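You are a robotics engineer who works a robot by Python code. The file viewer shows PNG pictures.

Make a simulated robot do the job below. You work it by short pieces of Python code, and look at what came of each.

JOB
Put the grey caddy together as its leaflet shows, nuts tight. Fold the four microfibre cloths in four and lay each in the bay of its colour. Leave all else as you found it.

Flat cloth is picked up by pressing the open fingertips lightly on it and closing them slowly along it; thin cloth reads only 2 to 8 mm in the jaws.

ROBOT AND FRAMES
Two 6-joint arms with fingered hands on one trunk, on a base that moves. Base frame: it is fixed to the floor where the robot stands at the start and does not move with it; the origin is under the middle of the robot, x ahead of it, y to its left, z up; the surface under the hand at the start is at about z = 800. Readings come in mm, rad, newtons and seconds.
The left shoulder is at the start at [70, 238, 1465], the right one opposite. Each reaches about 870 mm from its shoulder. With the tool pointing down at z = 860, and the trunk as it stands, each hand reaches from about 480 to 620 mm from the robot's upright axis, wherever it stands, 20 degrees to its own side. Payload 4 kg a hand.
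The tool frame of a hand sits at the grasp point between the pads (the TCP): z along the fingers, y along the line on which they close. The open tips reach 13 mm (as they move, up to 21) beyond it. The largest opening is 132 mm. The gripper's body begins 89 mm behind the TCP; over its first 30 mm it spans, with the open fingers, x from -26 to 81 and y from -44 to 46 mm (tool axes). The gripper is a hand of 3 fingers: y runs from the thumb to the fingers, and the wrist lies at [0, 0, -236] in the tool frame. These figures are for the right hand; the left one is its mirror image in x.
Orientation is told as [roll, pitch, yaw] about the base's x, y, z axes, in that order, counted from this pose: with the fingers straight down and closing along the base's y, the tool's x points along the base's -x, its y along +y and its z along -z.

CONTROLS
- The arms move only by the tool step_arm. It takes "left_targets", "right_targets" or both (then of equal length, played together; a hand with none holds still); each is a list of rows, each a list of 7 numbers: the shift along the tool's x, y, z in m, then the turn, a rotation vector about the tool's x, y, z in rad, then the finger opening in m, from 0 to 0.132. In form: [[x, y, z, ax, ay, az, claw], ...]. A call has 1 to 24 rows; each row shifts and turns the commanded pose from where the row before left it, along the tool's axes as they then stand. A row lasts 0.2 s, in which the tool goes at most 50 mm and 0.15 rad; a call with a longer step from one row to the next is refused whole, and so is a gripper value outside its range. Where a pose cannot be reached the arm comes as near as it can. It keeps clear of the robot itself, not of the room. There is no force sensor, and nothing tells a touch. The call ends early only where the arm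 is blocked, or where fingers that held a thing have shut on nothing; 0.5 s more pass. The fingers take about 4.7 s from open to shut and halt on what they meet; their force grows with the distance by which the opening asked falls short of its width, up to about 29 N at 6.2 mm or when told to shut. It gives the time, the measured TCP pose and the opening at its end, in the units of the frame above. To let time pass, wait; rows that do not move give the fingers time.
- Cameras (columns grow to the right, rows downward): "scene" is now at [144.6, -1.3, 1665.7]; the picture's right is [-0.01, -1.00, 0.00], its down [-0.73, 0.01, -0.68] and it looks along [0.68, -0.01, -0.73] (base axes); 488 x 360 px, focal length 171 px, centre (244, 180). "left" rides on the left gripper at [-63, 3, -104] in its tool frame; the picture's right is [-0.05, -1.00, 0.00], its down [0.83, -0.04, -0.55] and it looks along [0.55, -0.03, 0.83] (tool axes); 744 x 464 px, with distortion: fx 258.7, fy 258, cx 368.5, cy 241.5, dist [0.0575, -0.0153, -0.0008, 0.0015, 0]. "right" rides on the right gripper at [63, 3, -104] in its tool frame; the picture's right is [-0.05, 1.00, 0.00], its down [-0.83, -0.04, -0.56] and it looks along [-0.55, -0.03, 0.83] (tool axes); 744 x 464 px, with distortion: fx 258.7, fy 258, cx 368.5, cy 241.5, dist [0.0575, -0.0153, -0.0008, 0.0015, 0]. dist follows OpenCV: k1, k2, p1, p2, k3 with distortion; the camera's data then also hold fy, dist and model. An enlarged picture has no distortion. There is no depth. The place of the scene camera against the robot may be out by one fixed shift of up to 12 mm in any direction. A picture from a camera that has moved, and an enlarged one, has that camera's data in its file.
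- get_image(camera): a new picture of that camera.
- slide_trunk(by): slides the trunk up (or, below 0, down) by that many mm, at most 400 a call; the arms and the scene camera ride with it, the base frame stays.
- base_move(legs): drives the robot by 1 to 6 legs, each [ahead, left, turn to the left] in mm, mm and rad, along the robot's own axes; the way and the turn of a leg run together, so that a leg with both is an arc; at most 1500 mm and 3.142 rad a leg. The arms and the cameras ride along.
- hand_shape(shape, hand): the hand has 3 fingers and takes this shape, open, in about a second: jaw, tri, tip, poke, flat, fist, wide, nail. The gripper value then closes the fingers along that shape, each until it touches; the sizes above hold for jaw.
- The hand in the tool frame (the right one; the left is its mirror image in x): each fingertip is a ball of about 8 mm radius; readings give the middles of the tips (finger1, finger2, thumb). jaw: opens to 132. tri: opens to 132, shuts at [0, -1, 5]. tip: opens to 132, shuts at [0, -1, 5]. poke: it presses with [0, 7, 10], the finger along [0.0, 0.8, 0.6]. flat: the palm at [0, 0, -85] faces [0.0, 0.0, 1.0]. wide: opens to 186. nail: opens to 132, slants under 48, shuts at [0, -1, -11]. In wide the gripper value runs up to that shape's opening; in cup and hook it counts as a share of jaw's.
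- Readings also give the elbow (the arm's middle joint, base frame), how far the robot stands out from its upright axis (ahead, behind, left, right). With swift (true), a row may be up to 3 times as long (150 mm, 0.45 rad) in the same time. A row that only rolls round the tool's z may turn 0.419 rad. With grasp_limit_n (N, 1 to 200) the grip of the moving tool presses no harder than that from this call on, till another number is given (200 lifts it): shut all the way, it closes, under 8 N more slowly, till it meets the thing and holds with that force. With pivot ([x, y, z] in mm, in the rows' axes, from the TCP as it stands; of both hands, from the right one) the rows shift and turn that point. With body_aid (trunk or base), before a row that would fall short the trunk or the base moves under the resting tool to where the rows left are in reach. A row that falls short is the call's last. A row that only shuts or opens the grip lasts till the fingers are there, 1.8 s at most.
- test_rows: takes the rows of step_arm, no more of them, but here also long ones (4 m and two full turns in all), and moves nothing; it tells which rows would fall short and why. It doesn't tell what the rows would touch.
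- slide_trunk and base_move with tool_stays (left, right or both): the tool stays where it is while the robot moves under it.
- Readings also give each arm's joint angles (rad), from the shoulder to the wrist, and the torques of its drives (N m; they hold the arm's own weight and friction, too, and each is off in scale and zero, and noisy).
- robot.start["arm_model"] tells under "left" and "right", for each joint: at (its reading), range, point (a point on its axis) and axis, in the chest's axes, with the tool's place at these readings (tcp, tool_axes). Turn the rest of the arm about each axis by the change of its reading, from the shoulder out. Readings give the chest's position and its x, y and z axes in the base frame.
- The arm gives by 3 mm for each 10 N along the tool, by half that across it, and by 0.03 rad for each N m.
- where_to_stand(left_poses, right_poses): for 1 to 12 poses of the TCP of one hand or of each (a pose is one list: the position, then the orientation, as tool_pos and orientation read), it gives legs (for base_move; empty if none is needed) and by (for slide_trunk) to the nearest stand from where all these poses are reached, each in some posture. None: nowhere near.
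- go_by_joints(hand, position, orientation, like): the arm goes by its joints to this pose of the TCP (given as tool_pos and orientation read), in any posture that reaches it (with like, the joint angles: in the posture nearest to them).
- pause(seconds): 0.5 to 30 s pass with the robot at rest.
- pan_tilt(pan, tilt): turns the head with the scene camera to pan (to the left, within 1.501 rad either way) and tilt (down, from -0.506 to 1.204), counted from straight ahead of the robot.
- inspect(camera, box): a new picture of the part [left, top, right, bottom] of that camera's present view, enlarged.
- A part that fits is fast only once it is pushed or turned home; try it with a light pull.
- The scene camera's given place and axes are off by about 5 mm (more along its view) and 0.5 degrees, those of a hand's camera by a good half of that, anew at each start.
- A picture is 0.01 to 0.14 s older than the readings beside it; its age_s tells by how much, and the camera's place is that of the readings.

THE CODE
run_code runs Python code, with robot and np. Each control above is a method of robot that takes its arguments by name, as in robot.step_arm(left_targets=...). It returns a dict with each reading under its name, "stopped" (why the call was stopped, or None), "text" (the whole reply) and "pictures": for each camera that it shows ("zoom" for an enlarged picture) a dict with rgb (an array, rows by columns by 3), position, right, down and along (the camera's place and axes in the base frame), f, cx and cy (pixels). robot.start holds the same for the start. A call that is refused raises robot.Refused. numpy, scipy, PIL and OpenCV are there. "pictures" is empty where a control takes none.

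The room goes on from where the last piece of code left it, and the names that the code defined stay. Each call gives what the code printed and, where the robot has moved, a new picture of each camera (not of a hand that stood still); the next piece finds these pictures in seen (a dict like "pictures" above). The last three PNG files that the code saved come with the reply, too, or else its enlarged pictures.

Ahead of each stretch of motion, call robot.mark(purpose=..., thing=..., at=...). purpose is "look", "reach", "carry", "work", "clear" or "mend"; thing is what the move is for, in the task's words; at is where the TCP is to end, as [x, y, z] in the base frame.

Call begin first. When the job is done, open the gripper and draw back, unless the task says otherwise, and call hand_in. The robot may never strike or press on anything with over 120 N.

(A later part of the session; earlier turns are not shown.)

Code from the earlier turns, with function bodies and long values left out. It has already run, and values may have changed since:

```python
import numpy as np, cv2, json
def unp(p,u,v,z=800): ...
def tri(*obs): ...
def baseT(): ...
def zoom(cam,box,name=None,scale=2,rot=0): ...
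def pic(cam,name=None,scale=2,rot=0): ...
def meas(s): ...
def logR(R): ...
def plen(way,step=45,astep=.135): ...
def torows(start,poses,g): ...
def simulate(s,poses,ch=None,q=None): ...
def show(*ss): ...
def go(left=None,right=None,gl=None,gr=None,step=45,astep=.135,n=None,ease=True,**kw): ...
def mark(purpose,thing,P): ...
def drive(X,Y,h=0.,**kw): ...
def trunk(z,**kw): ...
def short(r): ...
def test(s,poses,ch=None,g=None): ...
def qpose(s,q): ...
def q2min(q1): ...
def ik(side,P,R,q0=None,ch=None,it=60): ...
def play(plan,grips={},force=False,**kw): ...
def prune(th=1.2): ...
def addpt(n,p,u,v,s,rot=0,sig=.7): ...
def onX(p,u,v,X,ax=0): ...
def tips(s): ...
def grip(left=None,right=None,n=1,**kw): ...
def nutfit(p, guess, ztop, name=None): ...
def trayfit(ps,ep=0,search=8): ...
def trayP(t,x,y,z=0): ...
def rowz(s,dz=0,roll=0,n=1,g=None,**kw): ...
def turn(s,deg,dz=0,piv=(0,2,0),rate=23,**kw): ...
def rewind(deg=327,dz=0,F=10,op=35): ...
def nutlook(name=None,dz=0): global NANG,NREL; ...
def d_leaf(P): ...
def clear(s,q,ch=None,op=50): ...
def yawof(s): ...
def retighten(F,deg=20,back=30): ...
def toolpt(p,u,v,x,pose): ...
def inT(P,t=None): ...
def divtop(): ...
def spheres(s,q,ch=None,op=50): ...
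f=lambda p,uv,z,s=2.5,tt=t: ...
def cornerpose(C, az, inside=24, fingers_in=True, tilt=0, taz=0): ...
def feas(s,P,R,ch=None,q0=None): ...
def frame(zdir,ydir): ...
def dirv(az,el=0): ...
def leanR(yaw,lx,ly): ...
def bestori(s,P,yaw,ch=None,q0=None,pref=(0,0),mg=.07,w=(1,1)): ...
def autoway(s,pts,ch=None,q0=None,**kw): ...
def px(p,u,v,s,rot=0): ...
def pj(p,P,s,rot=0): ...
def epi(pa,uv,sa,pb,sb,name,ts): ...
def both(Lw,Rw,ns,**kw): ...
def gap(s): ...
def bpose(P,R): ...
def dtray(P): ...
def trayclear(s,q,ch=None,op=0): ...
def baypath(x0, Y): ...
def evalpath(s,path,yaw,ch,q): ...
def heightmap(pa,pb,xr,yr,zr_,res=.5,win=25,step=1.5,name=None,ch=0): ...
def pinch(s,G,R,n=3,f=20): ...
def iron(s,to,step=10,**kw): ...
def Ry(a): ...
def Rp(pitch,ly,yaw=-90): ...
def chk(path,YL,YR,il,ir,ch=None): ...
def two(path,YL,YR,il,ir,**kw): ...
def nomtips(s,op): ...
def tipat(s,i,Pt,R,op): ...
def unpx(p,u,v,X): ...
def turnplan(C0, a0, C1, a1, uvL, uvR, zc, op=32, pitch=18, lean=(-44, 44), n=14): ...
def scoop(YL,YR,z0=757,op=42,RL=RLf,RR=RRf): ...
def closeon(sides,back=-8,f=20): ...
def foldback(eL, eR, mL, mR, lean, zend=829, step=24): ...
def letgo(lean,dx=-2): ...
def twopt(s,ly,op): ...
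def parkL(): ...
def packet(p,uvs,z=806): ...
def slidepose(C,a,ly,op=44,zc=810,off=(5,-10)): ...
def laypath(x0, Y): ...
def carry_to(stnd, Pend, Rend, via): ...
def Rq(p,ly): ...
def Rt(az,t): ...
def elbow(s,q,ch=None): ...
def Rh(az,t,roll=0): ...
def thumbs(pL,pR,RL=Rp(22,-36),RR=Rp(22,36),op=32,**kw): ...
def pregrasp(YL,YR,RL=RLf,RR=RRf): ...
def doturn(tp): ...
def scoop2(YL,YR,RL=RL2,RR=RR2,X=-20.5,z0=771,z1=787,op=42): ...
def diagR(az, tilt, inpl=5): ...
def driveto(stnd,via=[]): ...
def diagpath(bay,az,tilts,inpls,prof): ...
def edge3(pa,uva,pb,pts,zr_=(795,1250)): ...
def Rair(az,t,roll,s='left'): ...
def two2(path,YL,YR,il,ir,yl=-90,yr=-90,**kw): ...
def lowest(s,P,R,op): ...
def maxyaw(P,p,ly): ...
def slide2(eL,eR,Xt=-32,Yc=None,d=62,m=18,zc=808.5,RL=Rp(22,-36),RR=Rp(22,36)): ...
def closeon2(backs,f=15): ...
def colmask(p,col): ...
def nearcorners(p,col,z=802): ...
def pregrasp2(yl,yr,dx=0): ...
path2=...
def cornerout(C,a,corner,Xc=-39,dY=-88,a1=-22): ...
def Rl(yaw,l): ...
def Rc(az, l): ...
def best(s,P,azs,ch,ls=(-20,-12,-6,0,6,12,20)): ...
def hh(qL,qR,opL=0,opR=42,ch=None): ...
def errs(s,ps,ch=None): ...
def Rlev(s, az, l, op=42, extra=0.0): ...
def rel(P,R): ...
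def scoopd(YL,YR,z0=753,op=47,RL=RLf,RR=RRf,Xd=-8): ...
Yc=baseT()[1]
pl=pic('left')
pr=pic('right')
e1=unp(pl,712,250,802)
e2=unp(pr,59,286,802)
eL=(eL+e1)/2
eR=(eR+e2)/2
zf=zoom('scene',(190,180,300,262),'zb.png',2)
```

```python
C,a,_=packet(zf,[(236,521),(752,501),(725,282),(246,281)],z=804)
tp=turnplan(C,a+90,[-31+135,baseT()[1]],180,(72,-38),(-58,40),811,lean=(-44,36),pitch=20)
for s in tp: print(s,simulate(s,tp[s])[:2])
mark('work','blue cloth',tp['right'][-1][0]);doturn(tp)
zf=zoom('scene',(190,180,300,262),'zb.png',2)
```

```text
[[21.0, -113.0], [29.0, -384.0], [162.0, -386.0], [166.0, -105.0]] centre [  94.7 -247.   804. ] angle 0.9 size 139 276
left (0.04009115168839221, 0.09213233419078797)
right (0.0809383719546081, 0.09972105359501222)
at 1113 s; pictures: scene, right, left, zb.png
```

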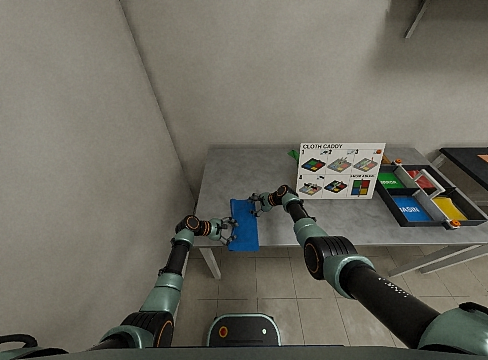

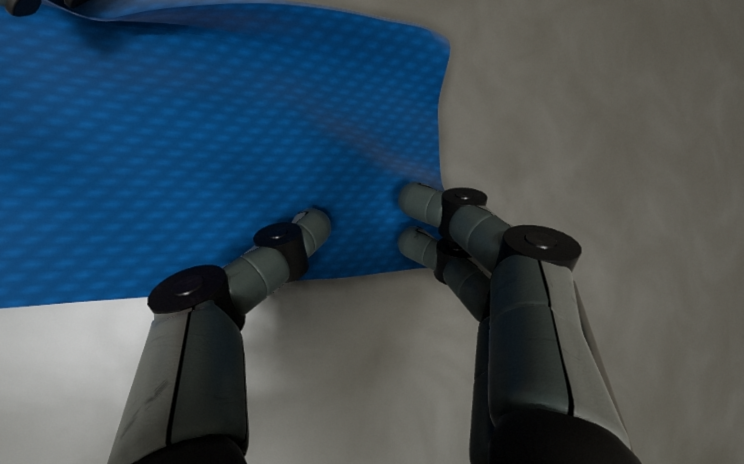

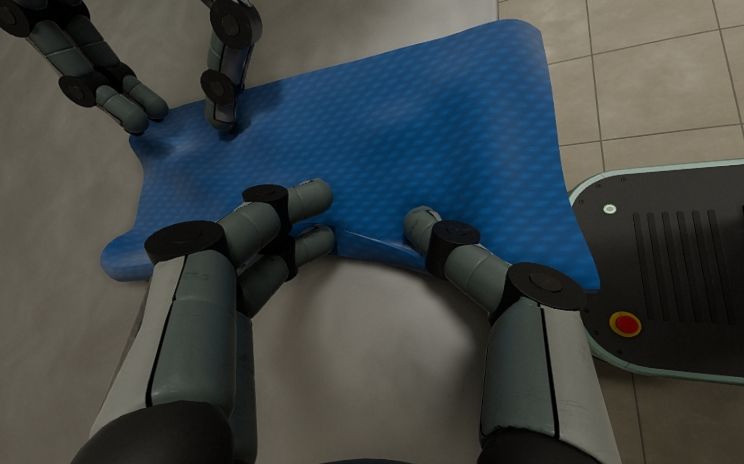

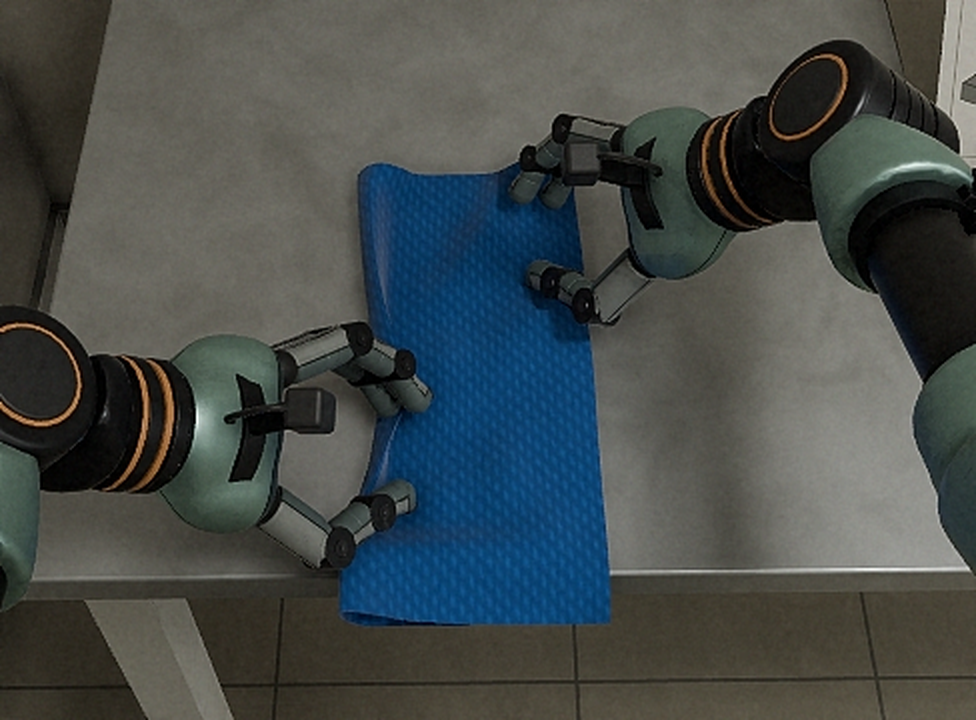

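```python
eL=unp(*px(zf,341,618,2),803);eR=unp(*px(zf,610,624,2),800);print(eL,eR)
mark('reach','blue cloth',[-68,eR[1]-32,800])
pregrasp2(eL[1],eR[1],0)
zf=zoom('scene',(190,180,300,262),'zb.png',2);zl=zoom('left',(270,100,490,270),'zl.png',1.3);zr=zoom('right',(250,100,470,270),'zr.png',1.3)
```

```text
[ -28.3 -170.1  803. ] [ -31.6 -305.3  800. ]
at 1116 s; pictures: scene, right, left, zb.png, zl.png, zr.png
```

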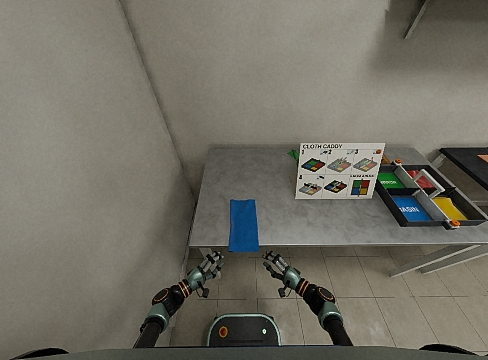

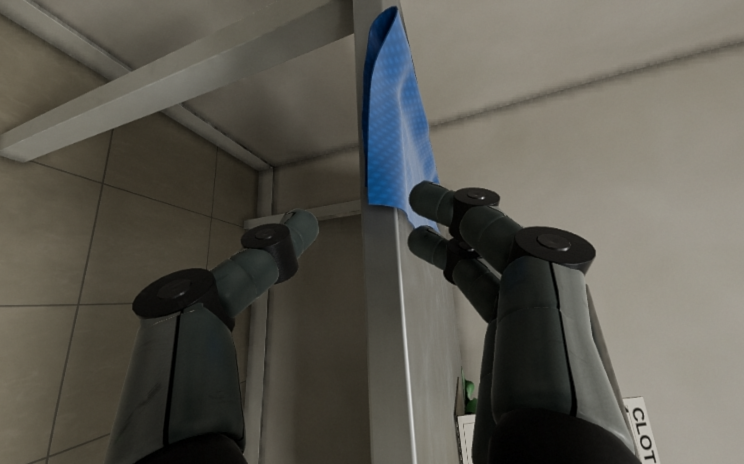

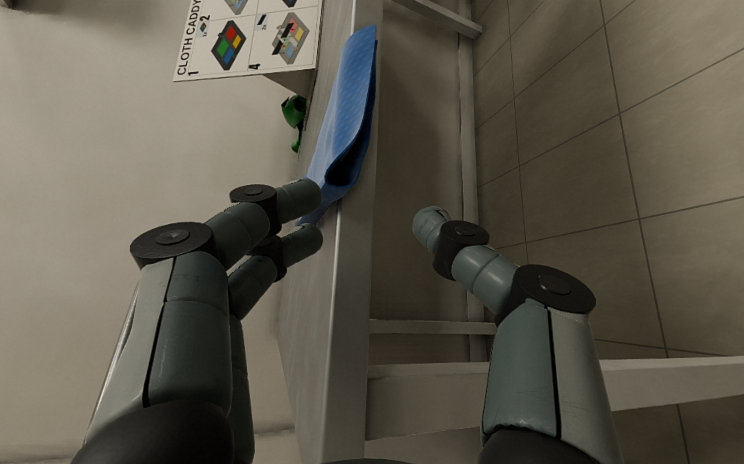

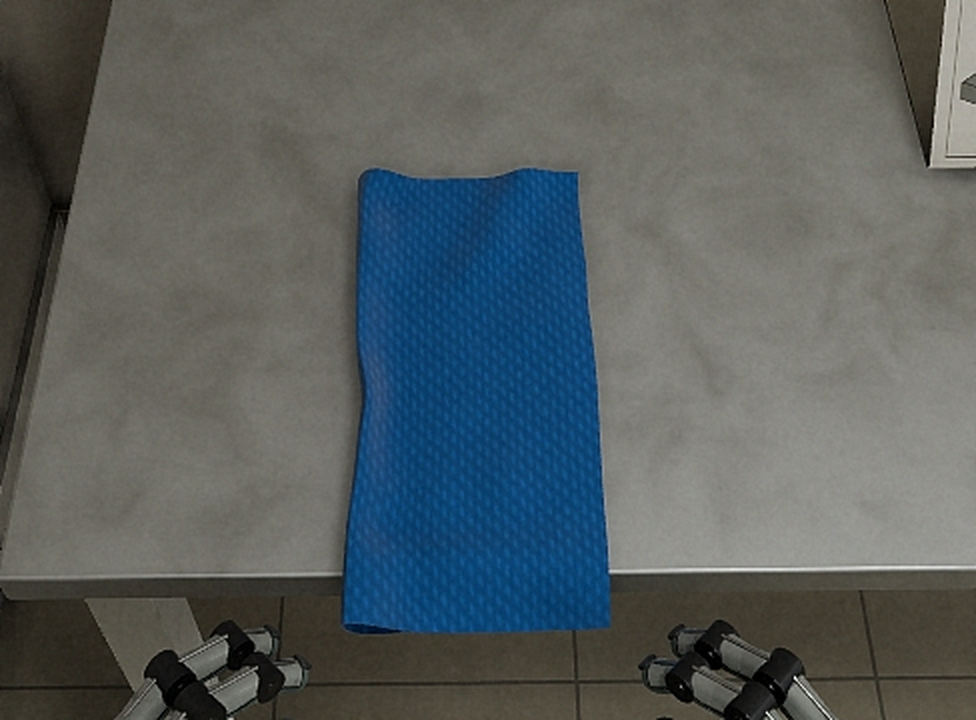

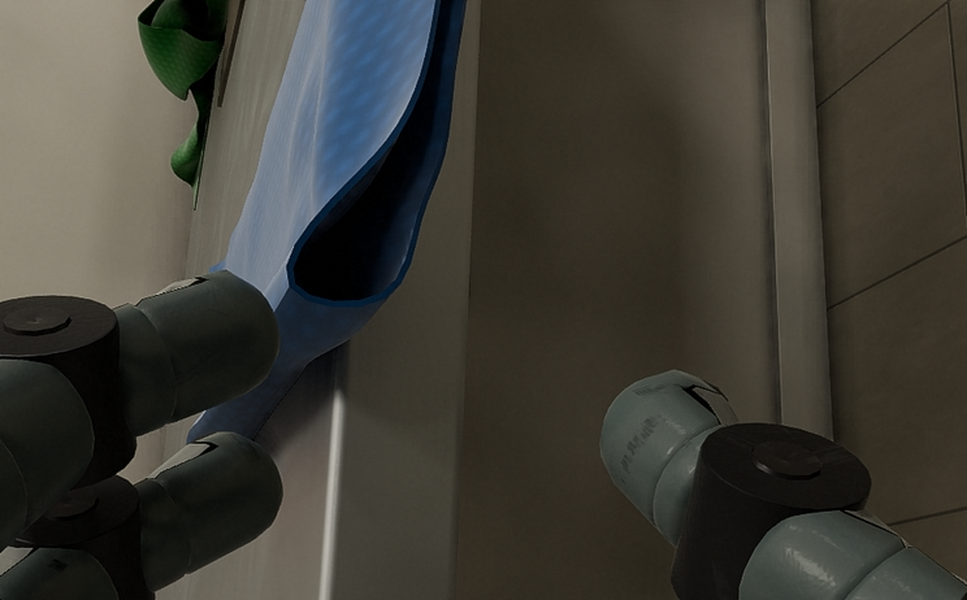

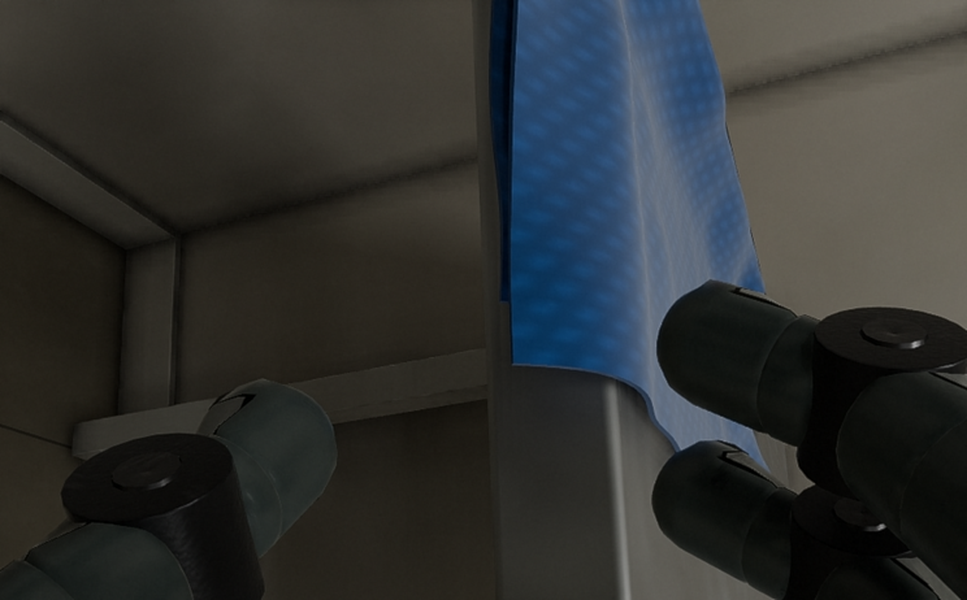

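```python
cL=tri(px(zl,340,303,1.3),px(zf,343,627,2));cR=tri(px(zr,511,365,1.3),px(zf,610,628,2));print(cL,cR)
print('lower right',[np.round(unpx(*px(zr,501,299,1.3),X),1) for X in(-26,-29,-32)]);print('roll bottom',unpx(*px(zl,412,255,1.3),-31),'top',unpx(*px(zl,288,268,1.3),-35))
```

```text
(array([ -33.9, -170.9,  806. ]), [0.8, 0.8]) (array([ -29.3, -306.5,  785.7]), [0.0, 0.0])
lower right [array([ -26. , -291.7,  783.2]), array([ -29. , -293.2,  784.2]), array([ -32. , -294.7,  785.3])]
roll bottom [ -31.  -183.   793.3] top [ -35.  -173.9  815.5]
at 1116 s; pictures: none, as the robot has not moved
```

```python
mark('reach','blue cloth',[-12,-285,817])
scoop2(-171-10,-293+10,X=-19.5,z0=766)
zf=zoom('scene',(190,180,300,262),'zb.png',2);zl=zoom('left',(270,120,490,290),'zl.png',1.3);zr=zoom('right',(250,120,470,290),'zr.png',1.3);show()
```

```text
left [ -13.3 -178.4  815.8] rpy [  77.5  -13.2 -135.3] grip 42.2 q [-0.23, -0.01, 1.21, 1.81, -0.84, -1.94]
right [ -12.4 -286.4  815.5] rpy [ 77.   12.7 -44.3] grip 42.0 q [-0.22, -0.03, 1.21, 1.77, -0.84, -1.93]
at 1117 s; pictures: scene, right, left, zb.png, zl.png, zr.png
```

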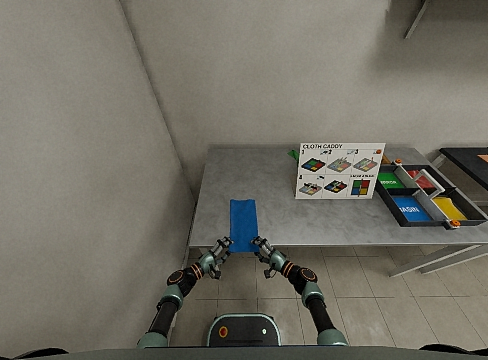

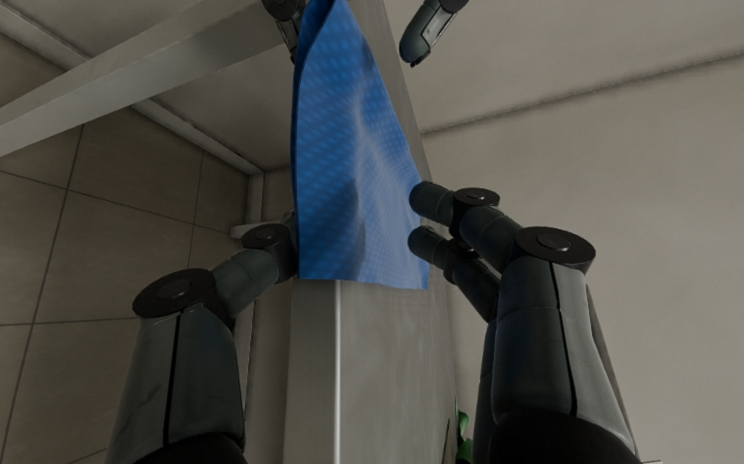

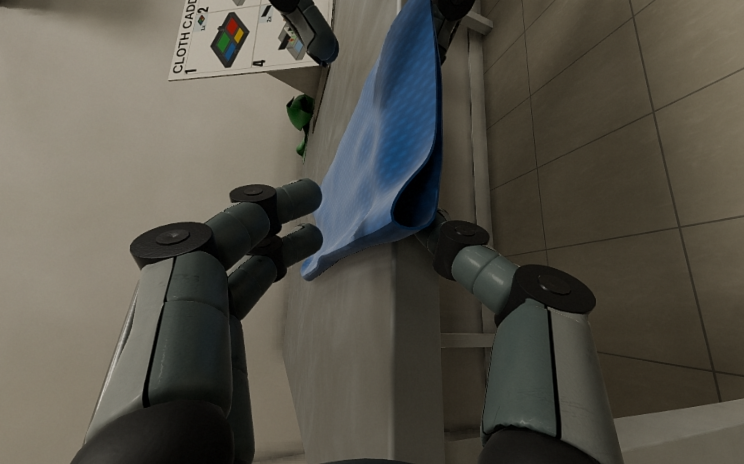

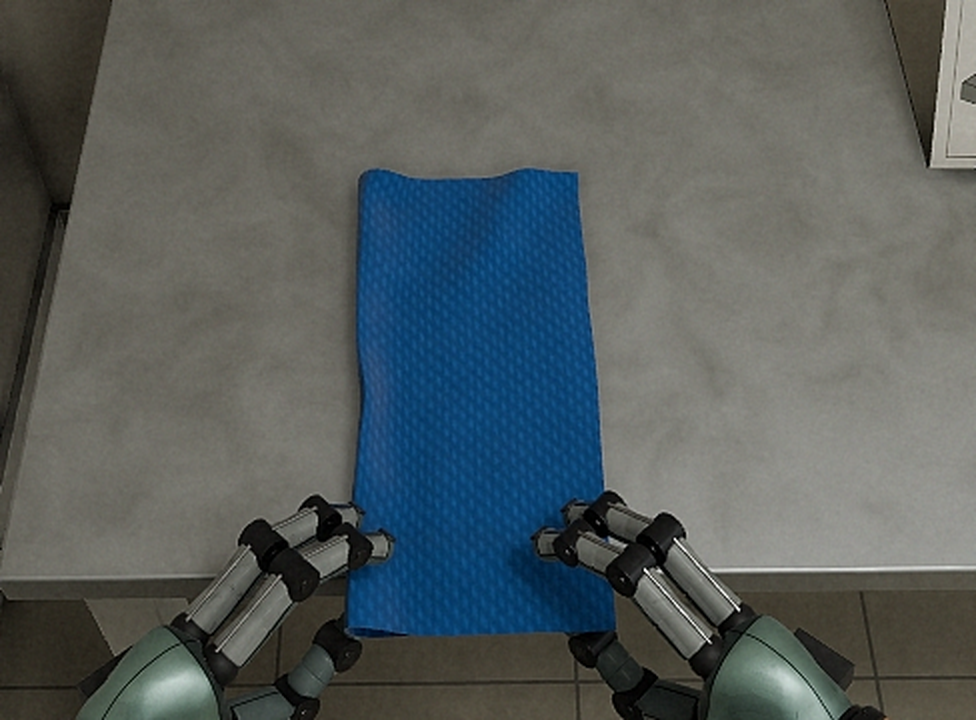

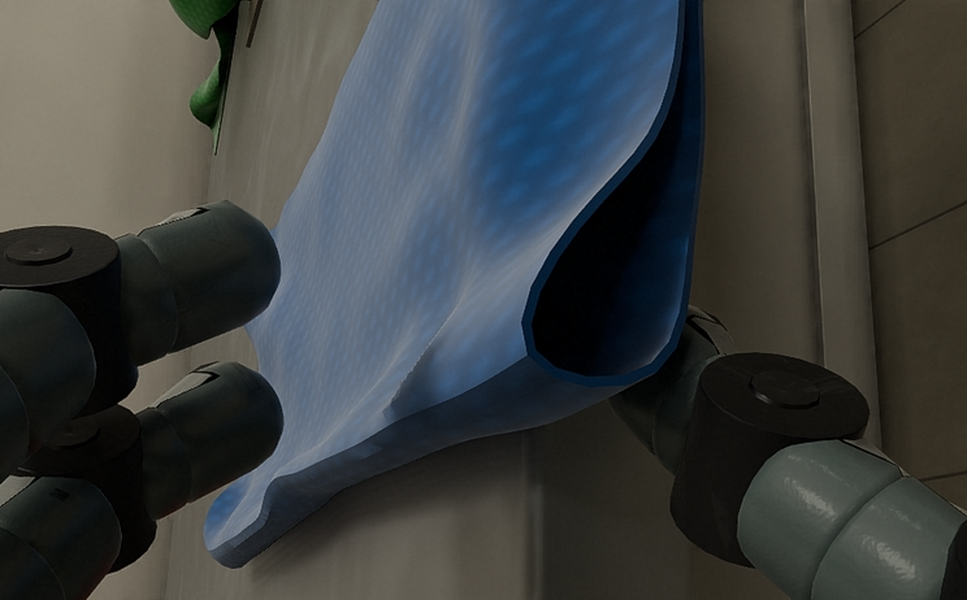

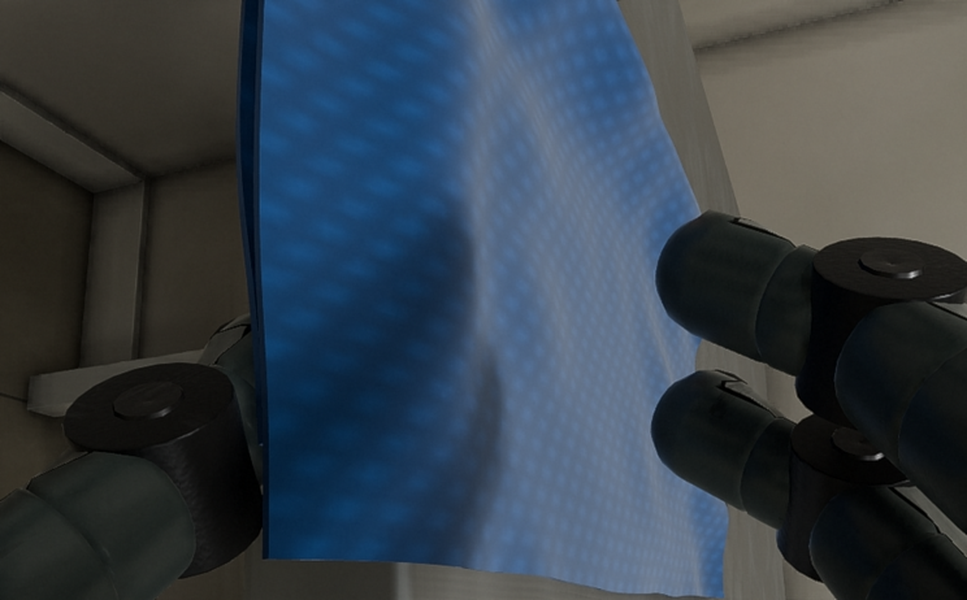

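```python
def closeon3(ds,f=15):
    a={s:[(meas(s)[0]+[d[0],d[1],-6],meas(s)[1])] for s,d in ds.items()}
    go(**a,n=6,**{('gl' if s=='left' else 'gr'):np.linspace(36,12,6) for s in ds},ease=False)
    grip(**{s:0 for s in ds},grasp_limit_n=f);print({s:gap(s).tolist() for s in ds})
closeon3(dict(left=(-3,-3),right=(-2,0)));show()
zl=zoom('left',(300,150,460,290),'zl.png',1.3);zr=zoom('right',(280,150,440,290),'zr.png',1.3)
```

```text
{'left': [18.9, 20.8, 15.6], 'right': [18.8, 21.0, 15.8]}
left [ -16.3 -180.7  809.7] rpy [  77.6  -13.2 -135.9] grip 6.7 q [-0.21, -0.02, 1.17, 1.83, -0.86, -1.97]
right [ -17.3 -286.5  809. ] rpy [ 76.9  12.7 -44.2] grip 0.0 q [-0.21, -0.03, 1.18, 1.79, -0.85, -1.96]
at 1121 s; pictures: scene, right, left, zl.png, zr.png
```

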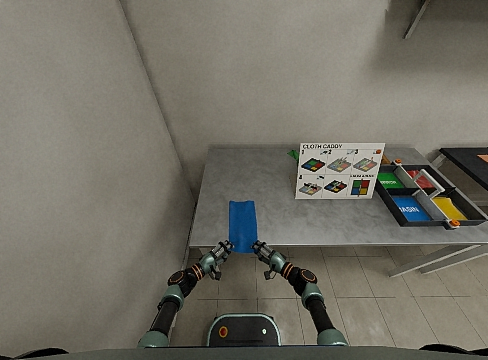

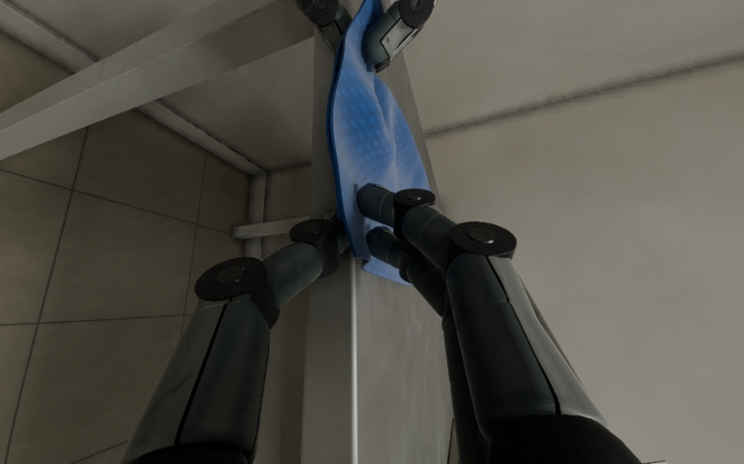

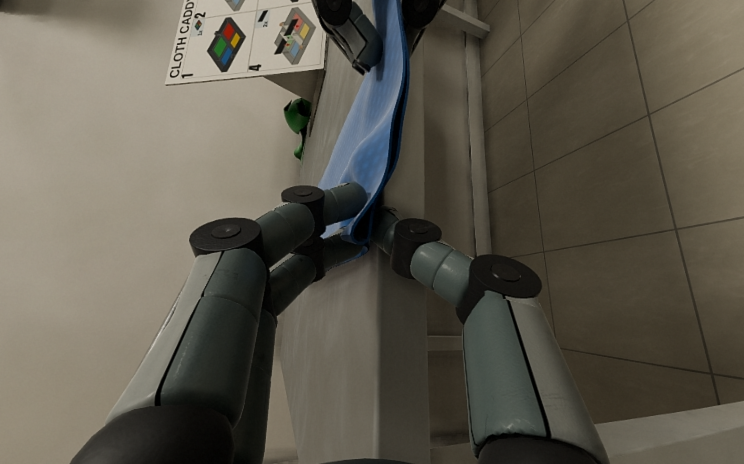

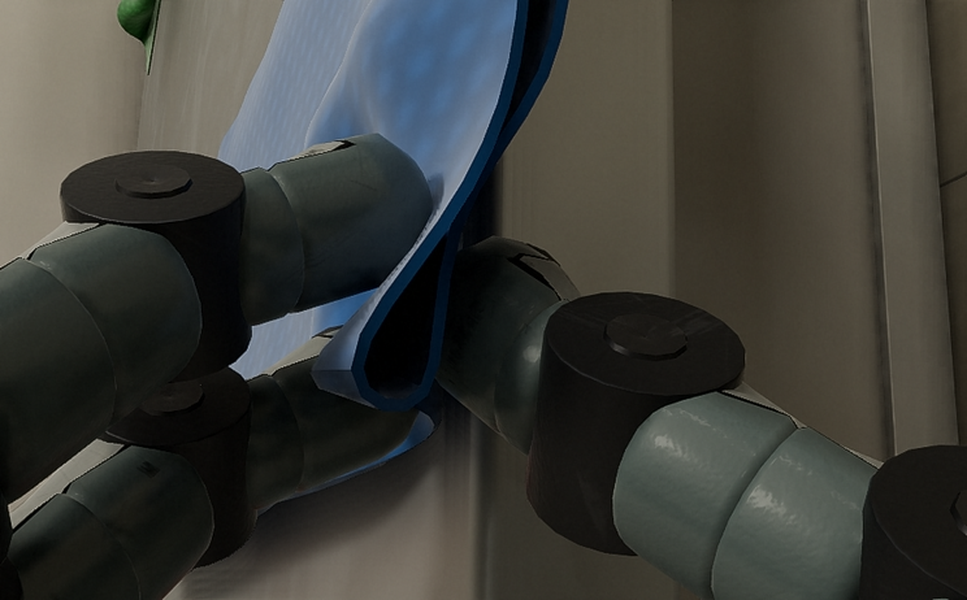

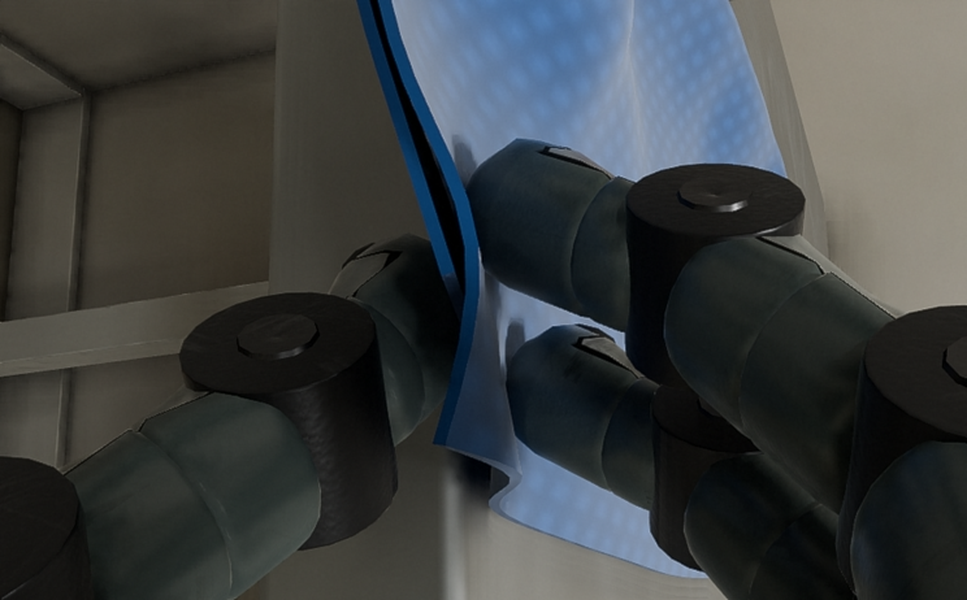

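```python
YL,YR=Yc+54.5,Yc-54.5
chk(path2,YL,YR,-47,47)
mark('work','blue cloth',[190,YR,925])
two(path2,YL,YR,-47,47,step=30);print(gap('left'),gap('right'))
zf=zoom('scene',(190,180,300,262),'zb.png',2);eL,eR=nearcorners(zf,'blue');print(eL,eR,np.linalg.norm(eL-eR));show()
```

```text
left [0.13, 0.11, 0.1, 0.09, 0.11, 0.12, 0.13, 0.14, 0.19]
right [0.13, 0.11, 0.1, 0.09, 0.11, 0.12, 0.13, 0.14, 0.19]
[19.2 18.2 14.6] [18.2 22.  16. ]
[  26.8 -188.8  802. ] [  40.6 -325.6  802. ] 137.5067496887677
left [ 191.7 -182.9  923.7] rpy [  39.9  -39.2 -117.9] grip 1.7 q [0.44, -0.02, 1.08, 0.88, -1.18, -0.42]
right [ 191.7 -293.2  925.5] rpy [ 40.5  39.4 -62.1] grip 0.0 q [0.45, -0.02, 1.08, 0.89, -1.18, -0.43]
at 1127 s; pictures: scene, right, left, zb.png
```

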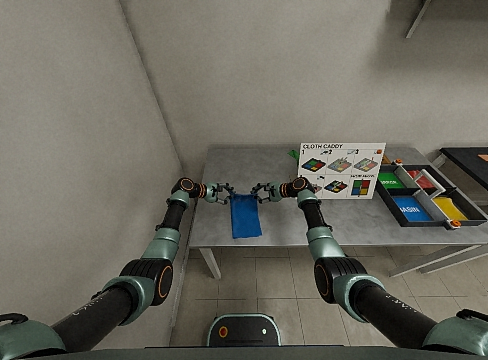

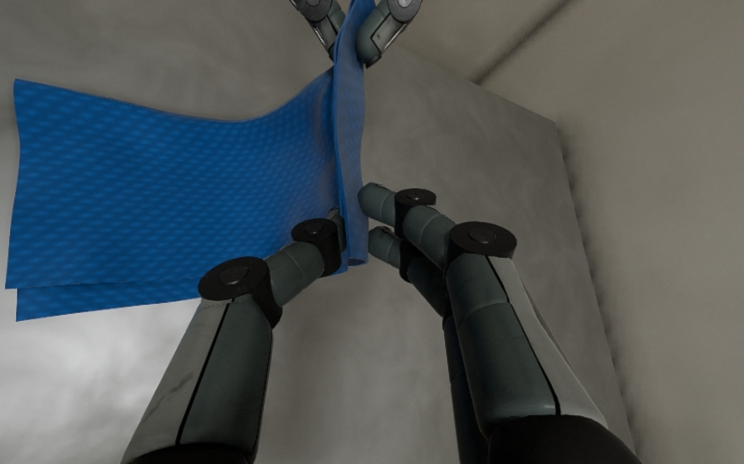

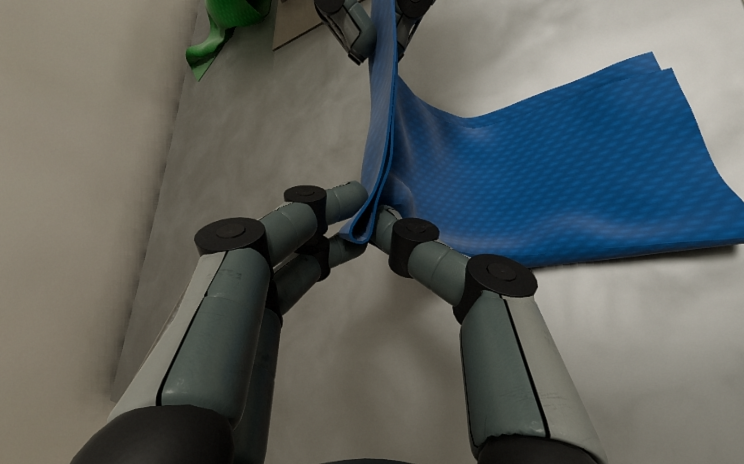

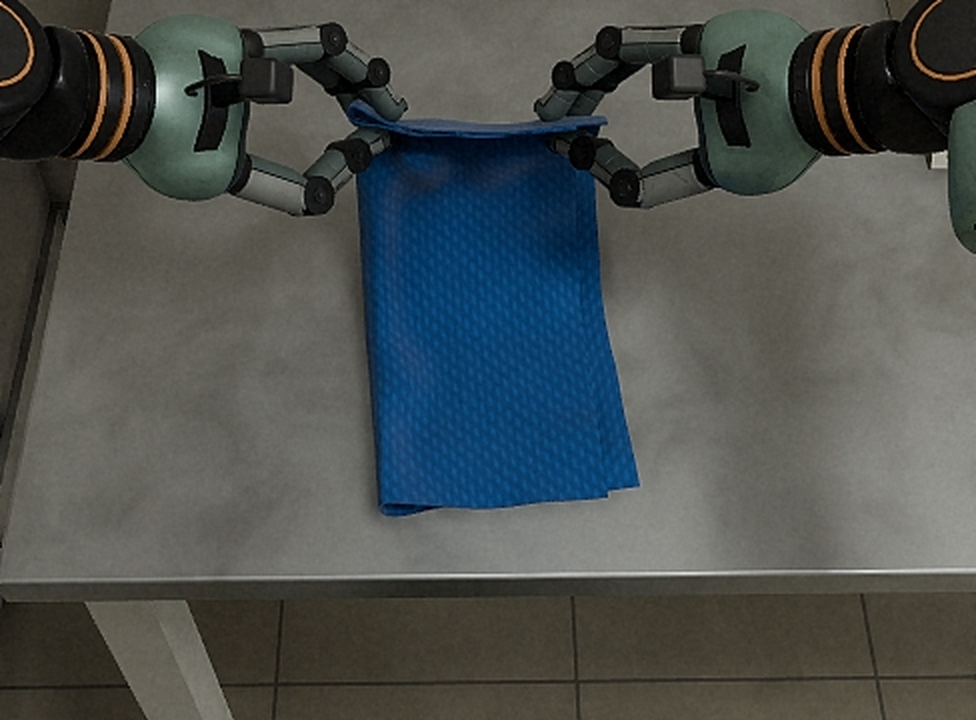

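```python
eL=np.array([26.,-188,803]);eR=np.array([38.,-325.6,802])
mark('work','blue cloth',[eR[0]+21,eR[1]+19,832])
foldback(eL,eR,(21,8),(21,19),47,832)
zf=zoom('scene',(210,200,280,252),'zb.png',2)
```

```text
left [  46.5 -196.6  832.5] rpy [  67.2  -23.1 -132.2] grip 1.5 q [-0.1, -0.05, 1.28, 1.37, -0.82, -1.33]
right [  59.2 -307.1  831.6] rpy [ 67.2  22.7 -47.5] grip 0.0 q [-0.05, 0.01, 1.23, 1.43, -0.84, -1.35]
[19.2 18.2 14.6] [18.2 22.  16. ]
at 1129 s; pictures: scene, right, left, zb.png
```

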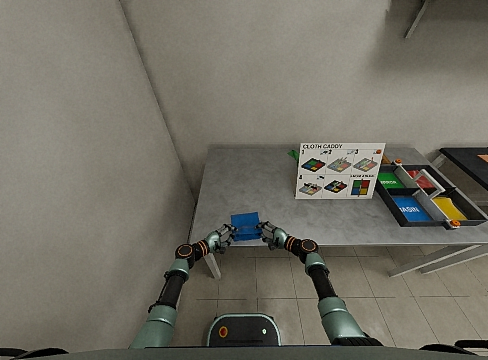

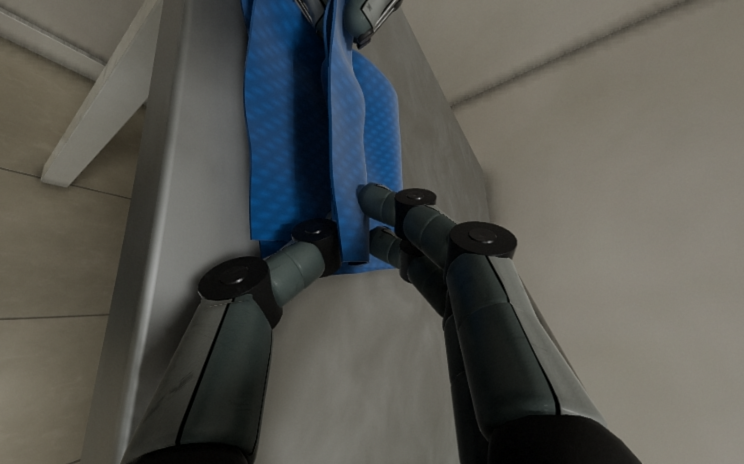

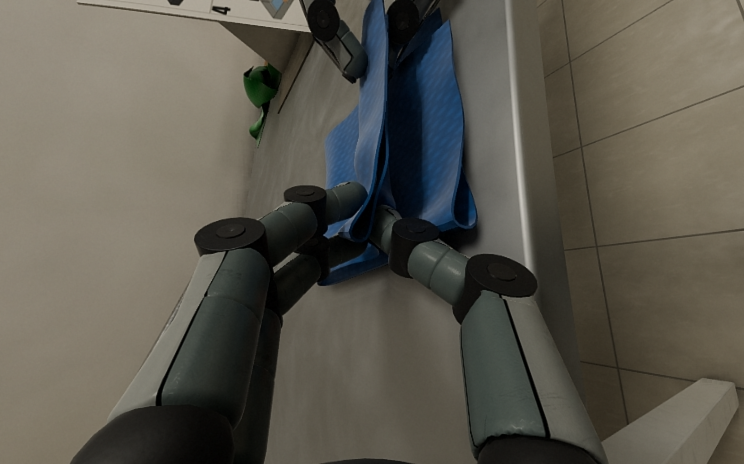

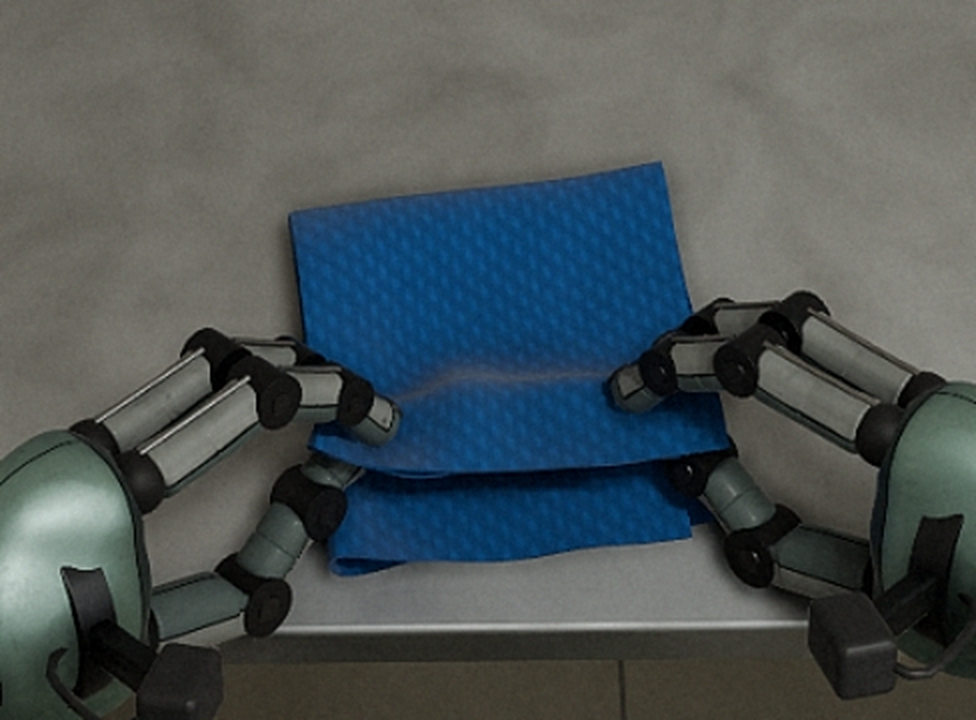

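```python
pl=pic('left');pr=pic('right')
print('lower',unp(*px(zf,335,570,2),806),unp(*px(zf,692,538,2),805),unp(pr,249,240,805),unp(pr,259,255,802))
print('top R',tri(px(zf,735,450,2),(pr,343,263)),'top L',tri(px(zf,308,447,2),(pl,360,243)))
print('fold',unp(*px(zf,290,214,2),815),unp(*px(zf,661,163,2),812))
```

```text
lower [  11.5 -194.1  806. ] [  21.4 -312.4  805. ] [  19.9 -314.5  805. ] [  26.4 -319.1  802. ]
top R (array([  37.6, -325.3,  836.3]), [0.1, 0.1]) top L (array([  38.5, -185.7,  840.3]), [0.4, 0.4])
fold [ 138.8 -174.7  815. ] [ 160.4 -310.5  812. ]
at 1129 s; pictures: none, as the robot has not moved
```

```python
PL,RL_=meas('left');PR,RR_=meas('right')
go(left=[(PL+[-21,-5,0],RL_)],right=[(PR+[-11,-5,0],RR_)],n=3)
zf=zoom('scene',(210,200,280,252),'zb.png',2)
```

```text
at 1130 s; pictures: scene, right, left, zb.png
```

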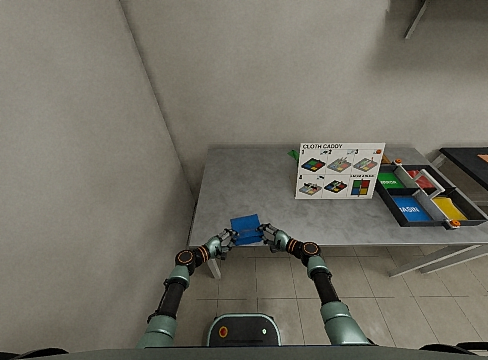

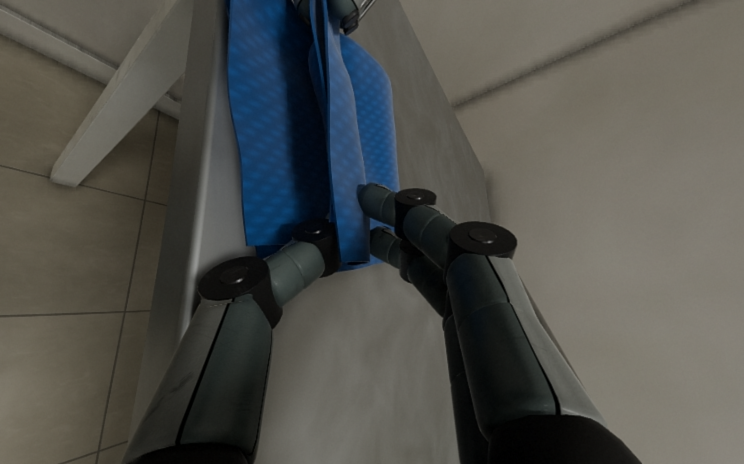

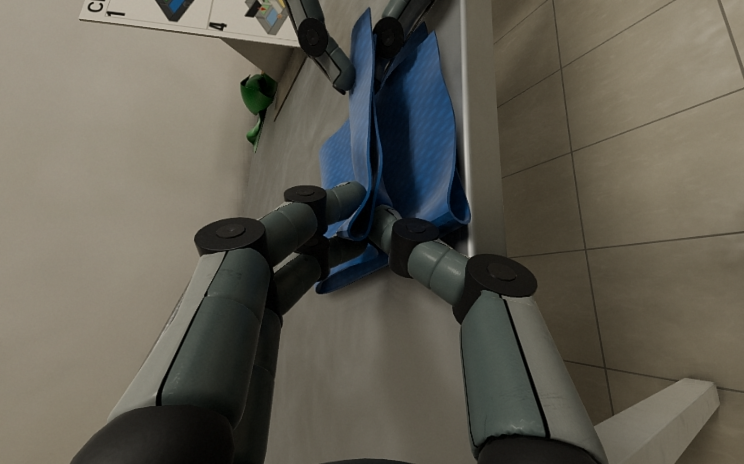

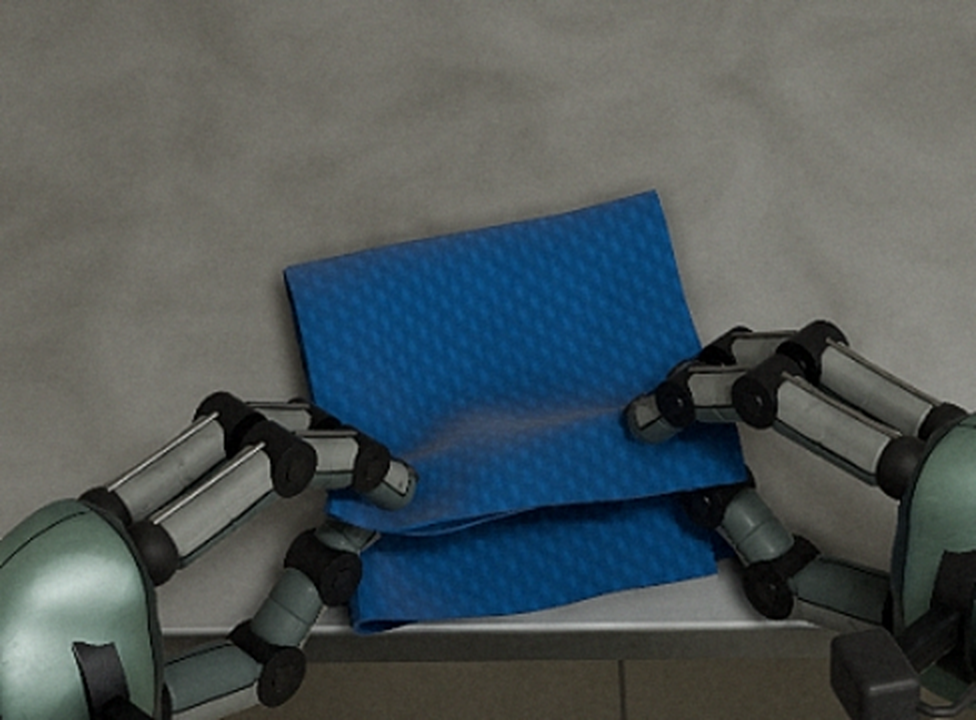

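```python
Lw=[([45,-199,872],Rp(52,-47)),([95,-193,912],Rp(42,-47)),([150,YL-3,932],Rp(33,-47)),([190,YL,934],Rp(30,-47))]
Rw=[([66,-309,872],Rp(52,47)),([112,-303,912],Rp(42,47)),([158,YR-3,932],Rp(33,47)),([190,YR,934],Rp(30,47))]
mark('mend','blue cloth',Rw[-1][0]);go(left=Lw,right=Rw,step=28);print(gap('left'),gap('right'))
zf=zoom('scene',(190,180,300,262),'zb.png',2);eL,eR=nearcorners(zf,'blue');print(eL,eR,np.linalg.norm(eL-eR))
```

```text
[19.2 18.2 14.6] [18.2 22.  16. ]
[  35.1 -187.5  802. ] [  51.5 -323.4  802. ] 136.87987574547392
at 1133 s; pictures: scene, right, left, zb.png
```

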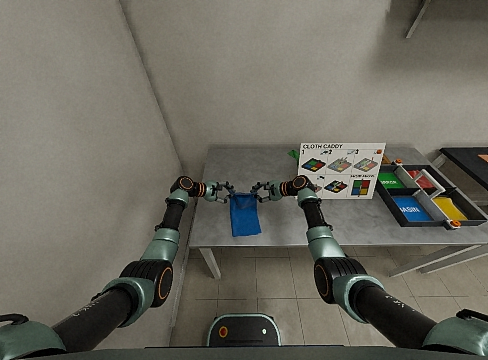

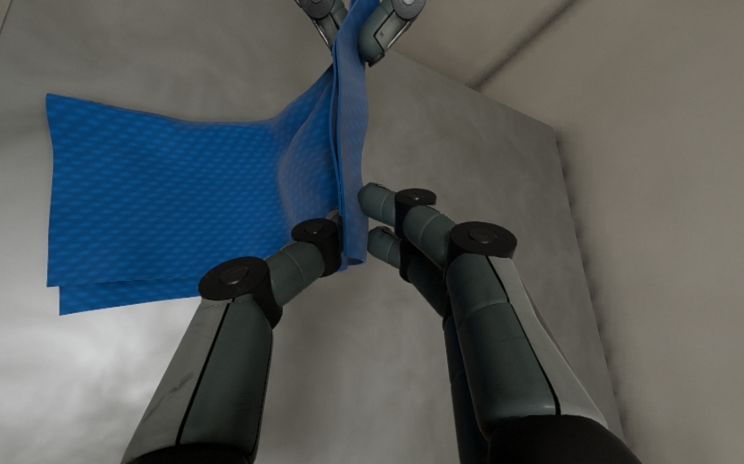

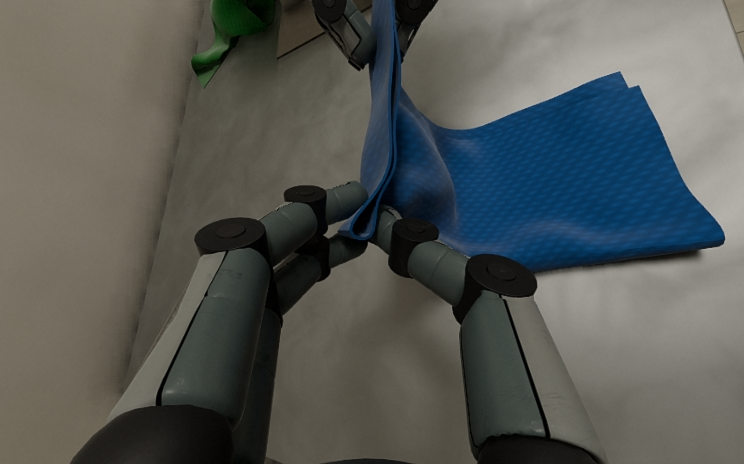

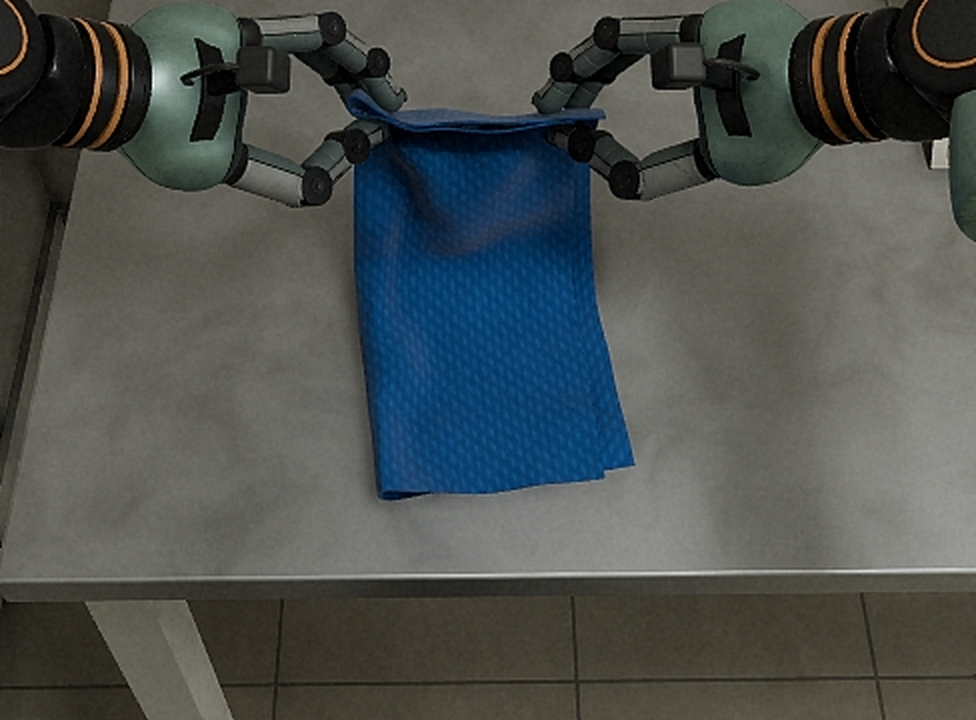

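```python
def foldarc(eL,eR,mL,mR,lean,prof=((116,929,37),(64,912,44),(26,878,51),(0,832,58)),step=24):
    PL0,PR0=meas('left')[0],meas('right')[0]
    TL=np.array([eL[0]+mL[0],eL[1]-mL[1]]);TR=np.array([eR[0]+mR[0],eR[1]+mR[1]])
    Lw=[([TL[0]+dx,PL0[1]+(TL[1]-PL0[1])*min(1,(k+1)/3),z],Rp(p,-lean)) for k,(dx,z,p) in enumerate(prof)]
    Rw=[([TR[0]+dx,PR0[1]+(TR[1]-PR0[1])*min(1,(k+1)/3),z],Rp(p,lean)) for k,(dx,z,p) in enumerate(prof)]
    go(left=Lw,right=Rw,step=step);show();print(gap('left'),gap('right'))
eL=np.array([35.,-187,803]);eR=np.array([48.,-323.4,802])
mark('work','blue cloth',[eR[0]+18,eR[1]+19,832])
foldarc(eL,eR,(18,8),(18,19),47)
zf=zoom('scene',(210,200,280,252),'zb.png',2)
```

```text
left [  53.2 -196.   831.2] rpy [  67.1  -23.  -132.2] grip 1.3 q [-0.08, -0.05, 1.26, 1.37, -0.81, -1.34]
right [  65.6 -304.   831.5] rpy [ 67.1  23.2 -47.7] grip 0.0 q [-0.03, 0.0, 1.21, 1.42, -0.84, -1.34]
[19.2 18.2 14.6] [18.9 21.8 16.2]
at 1135 s; pictures: scene, right, left, zb.png
```

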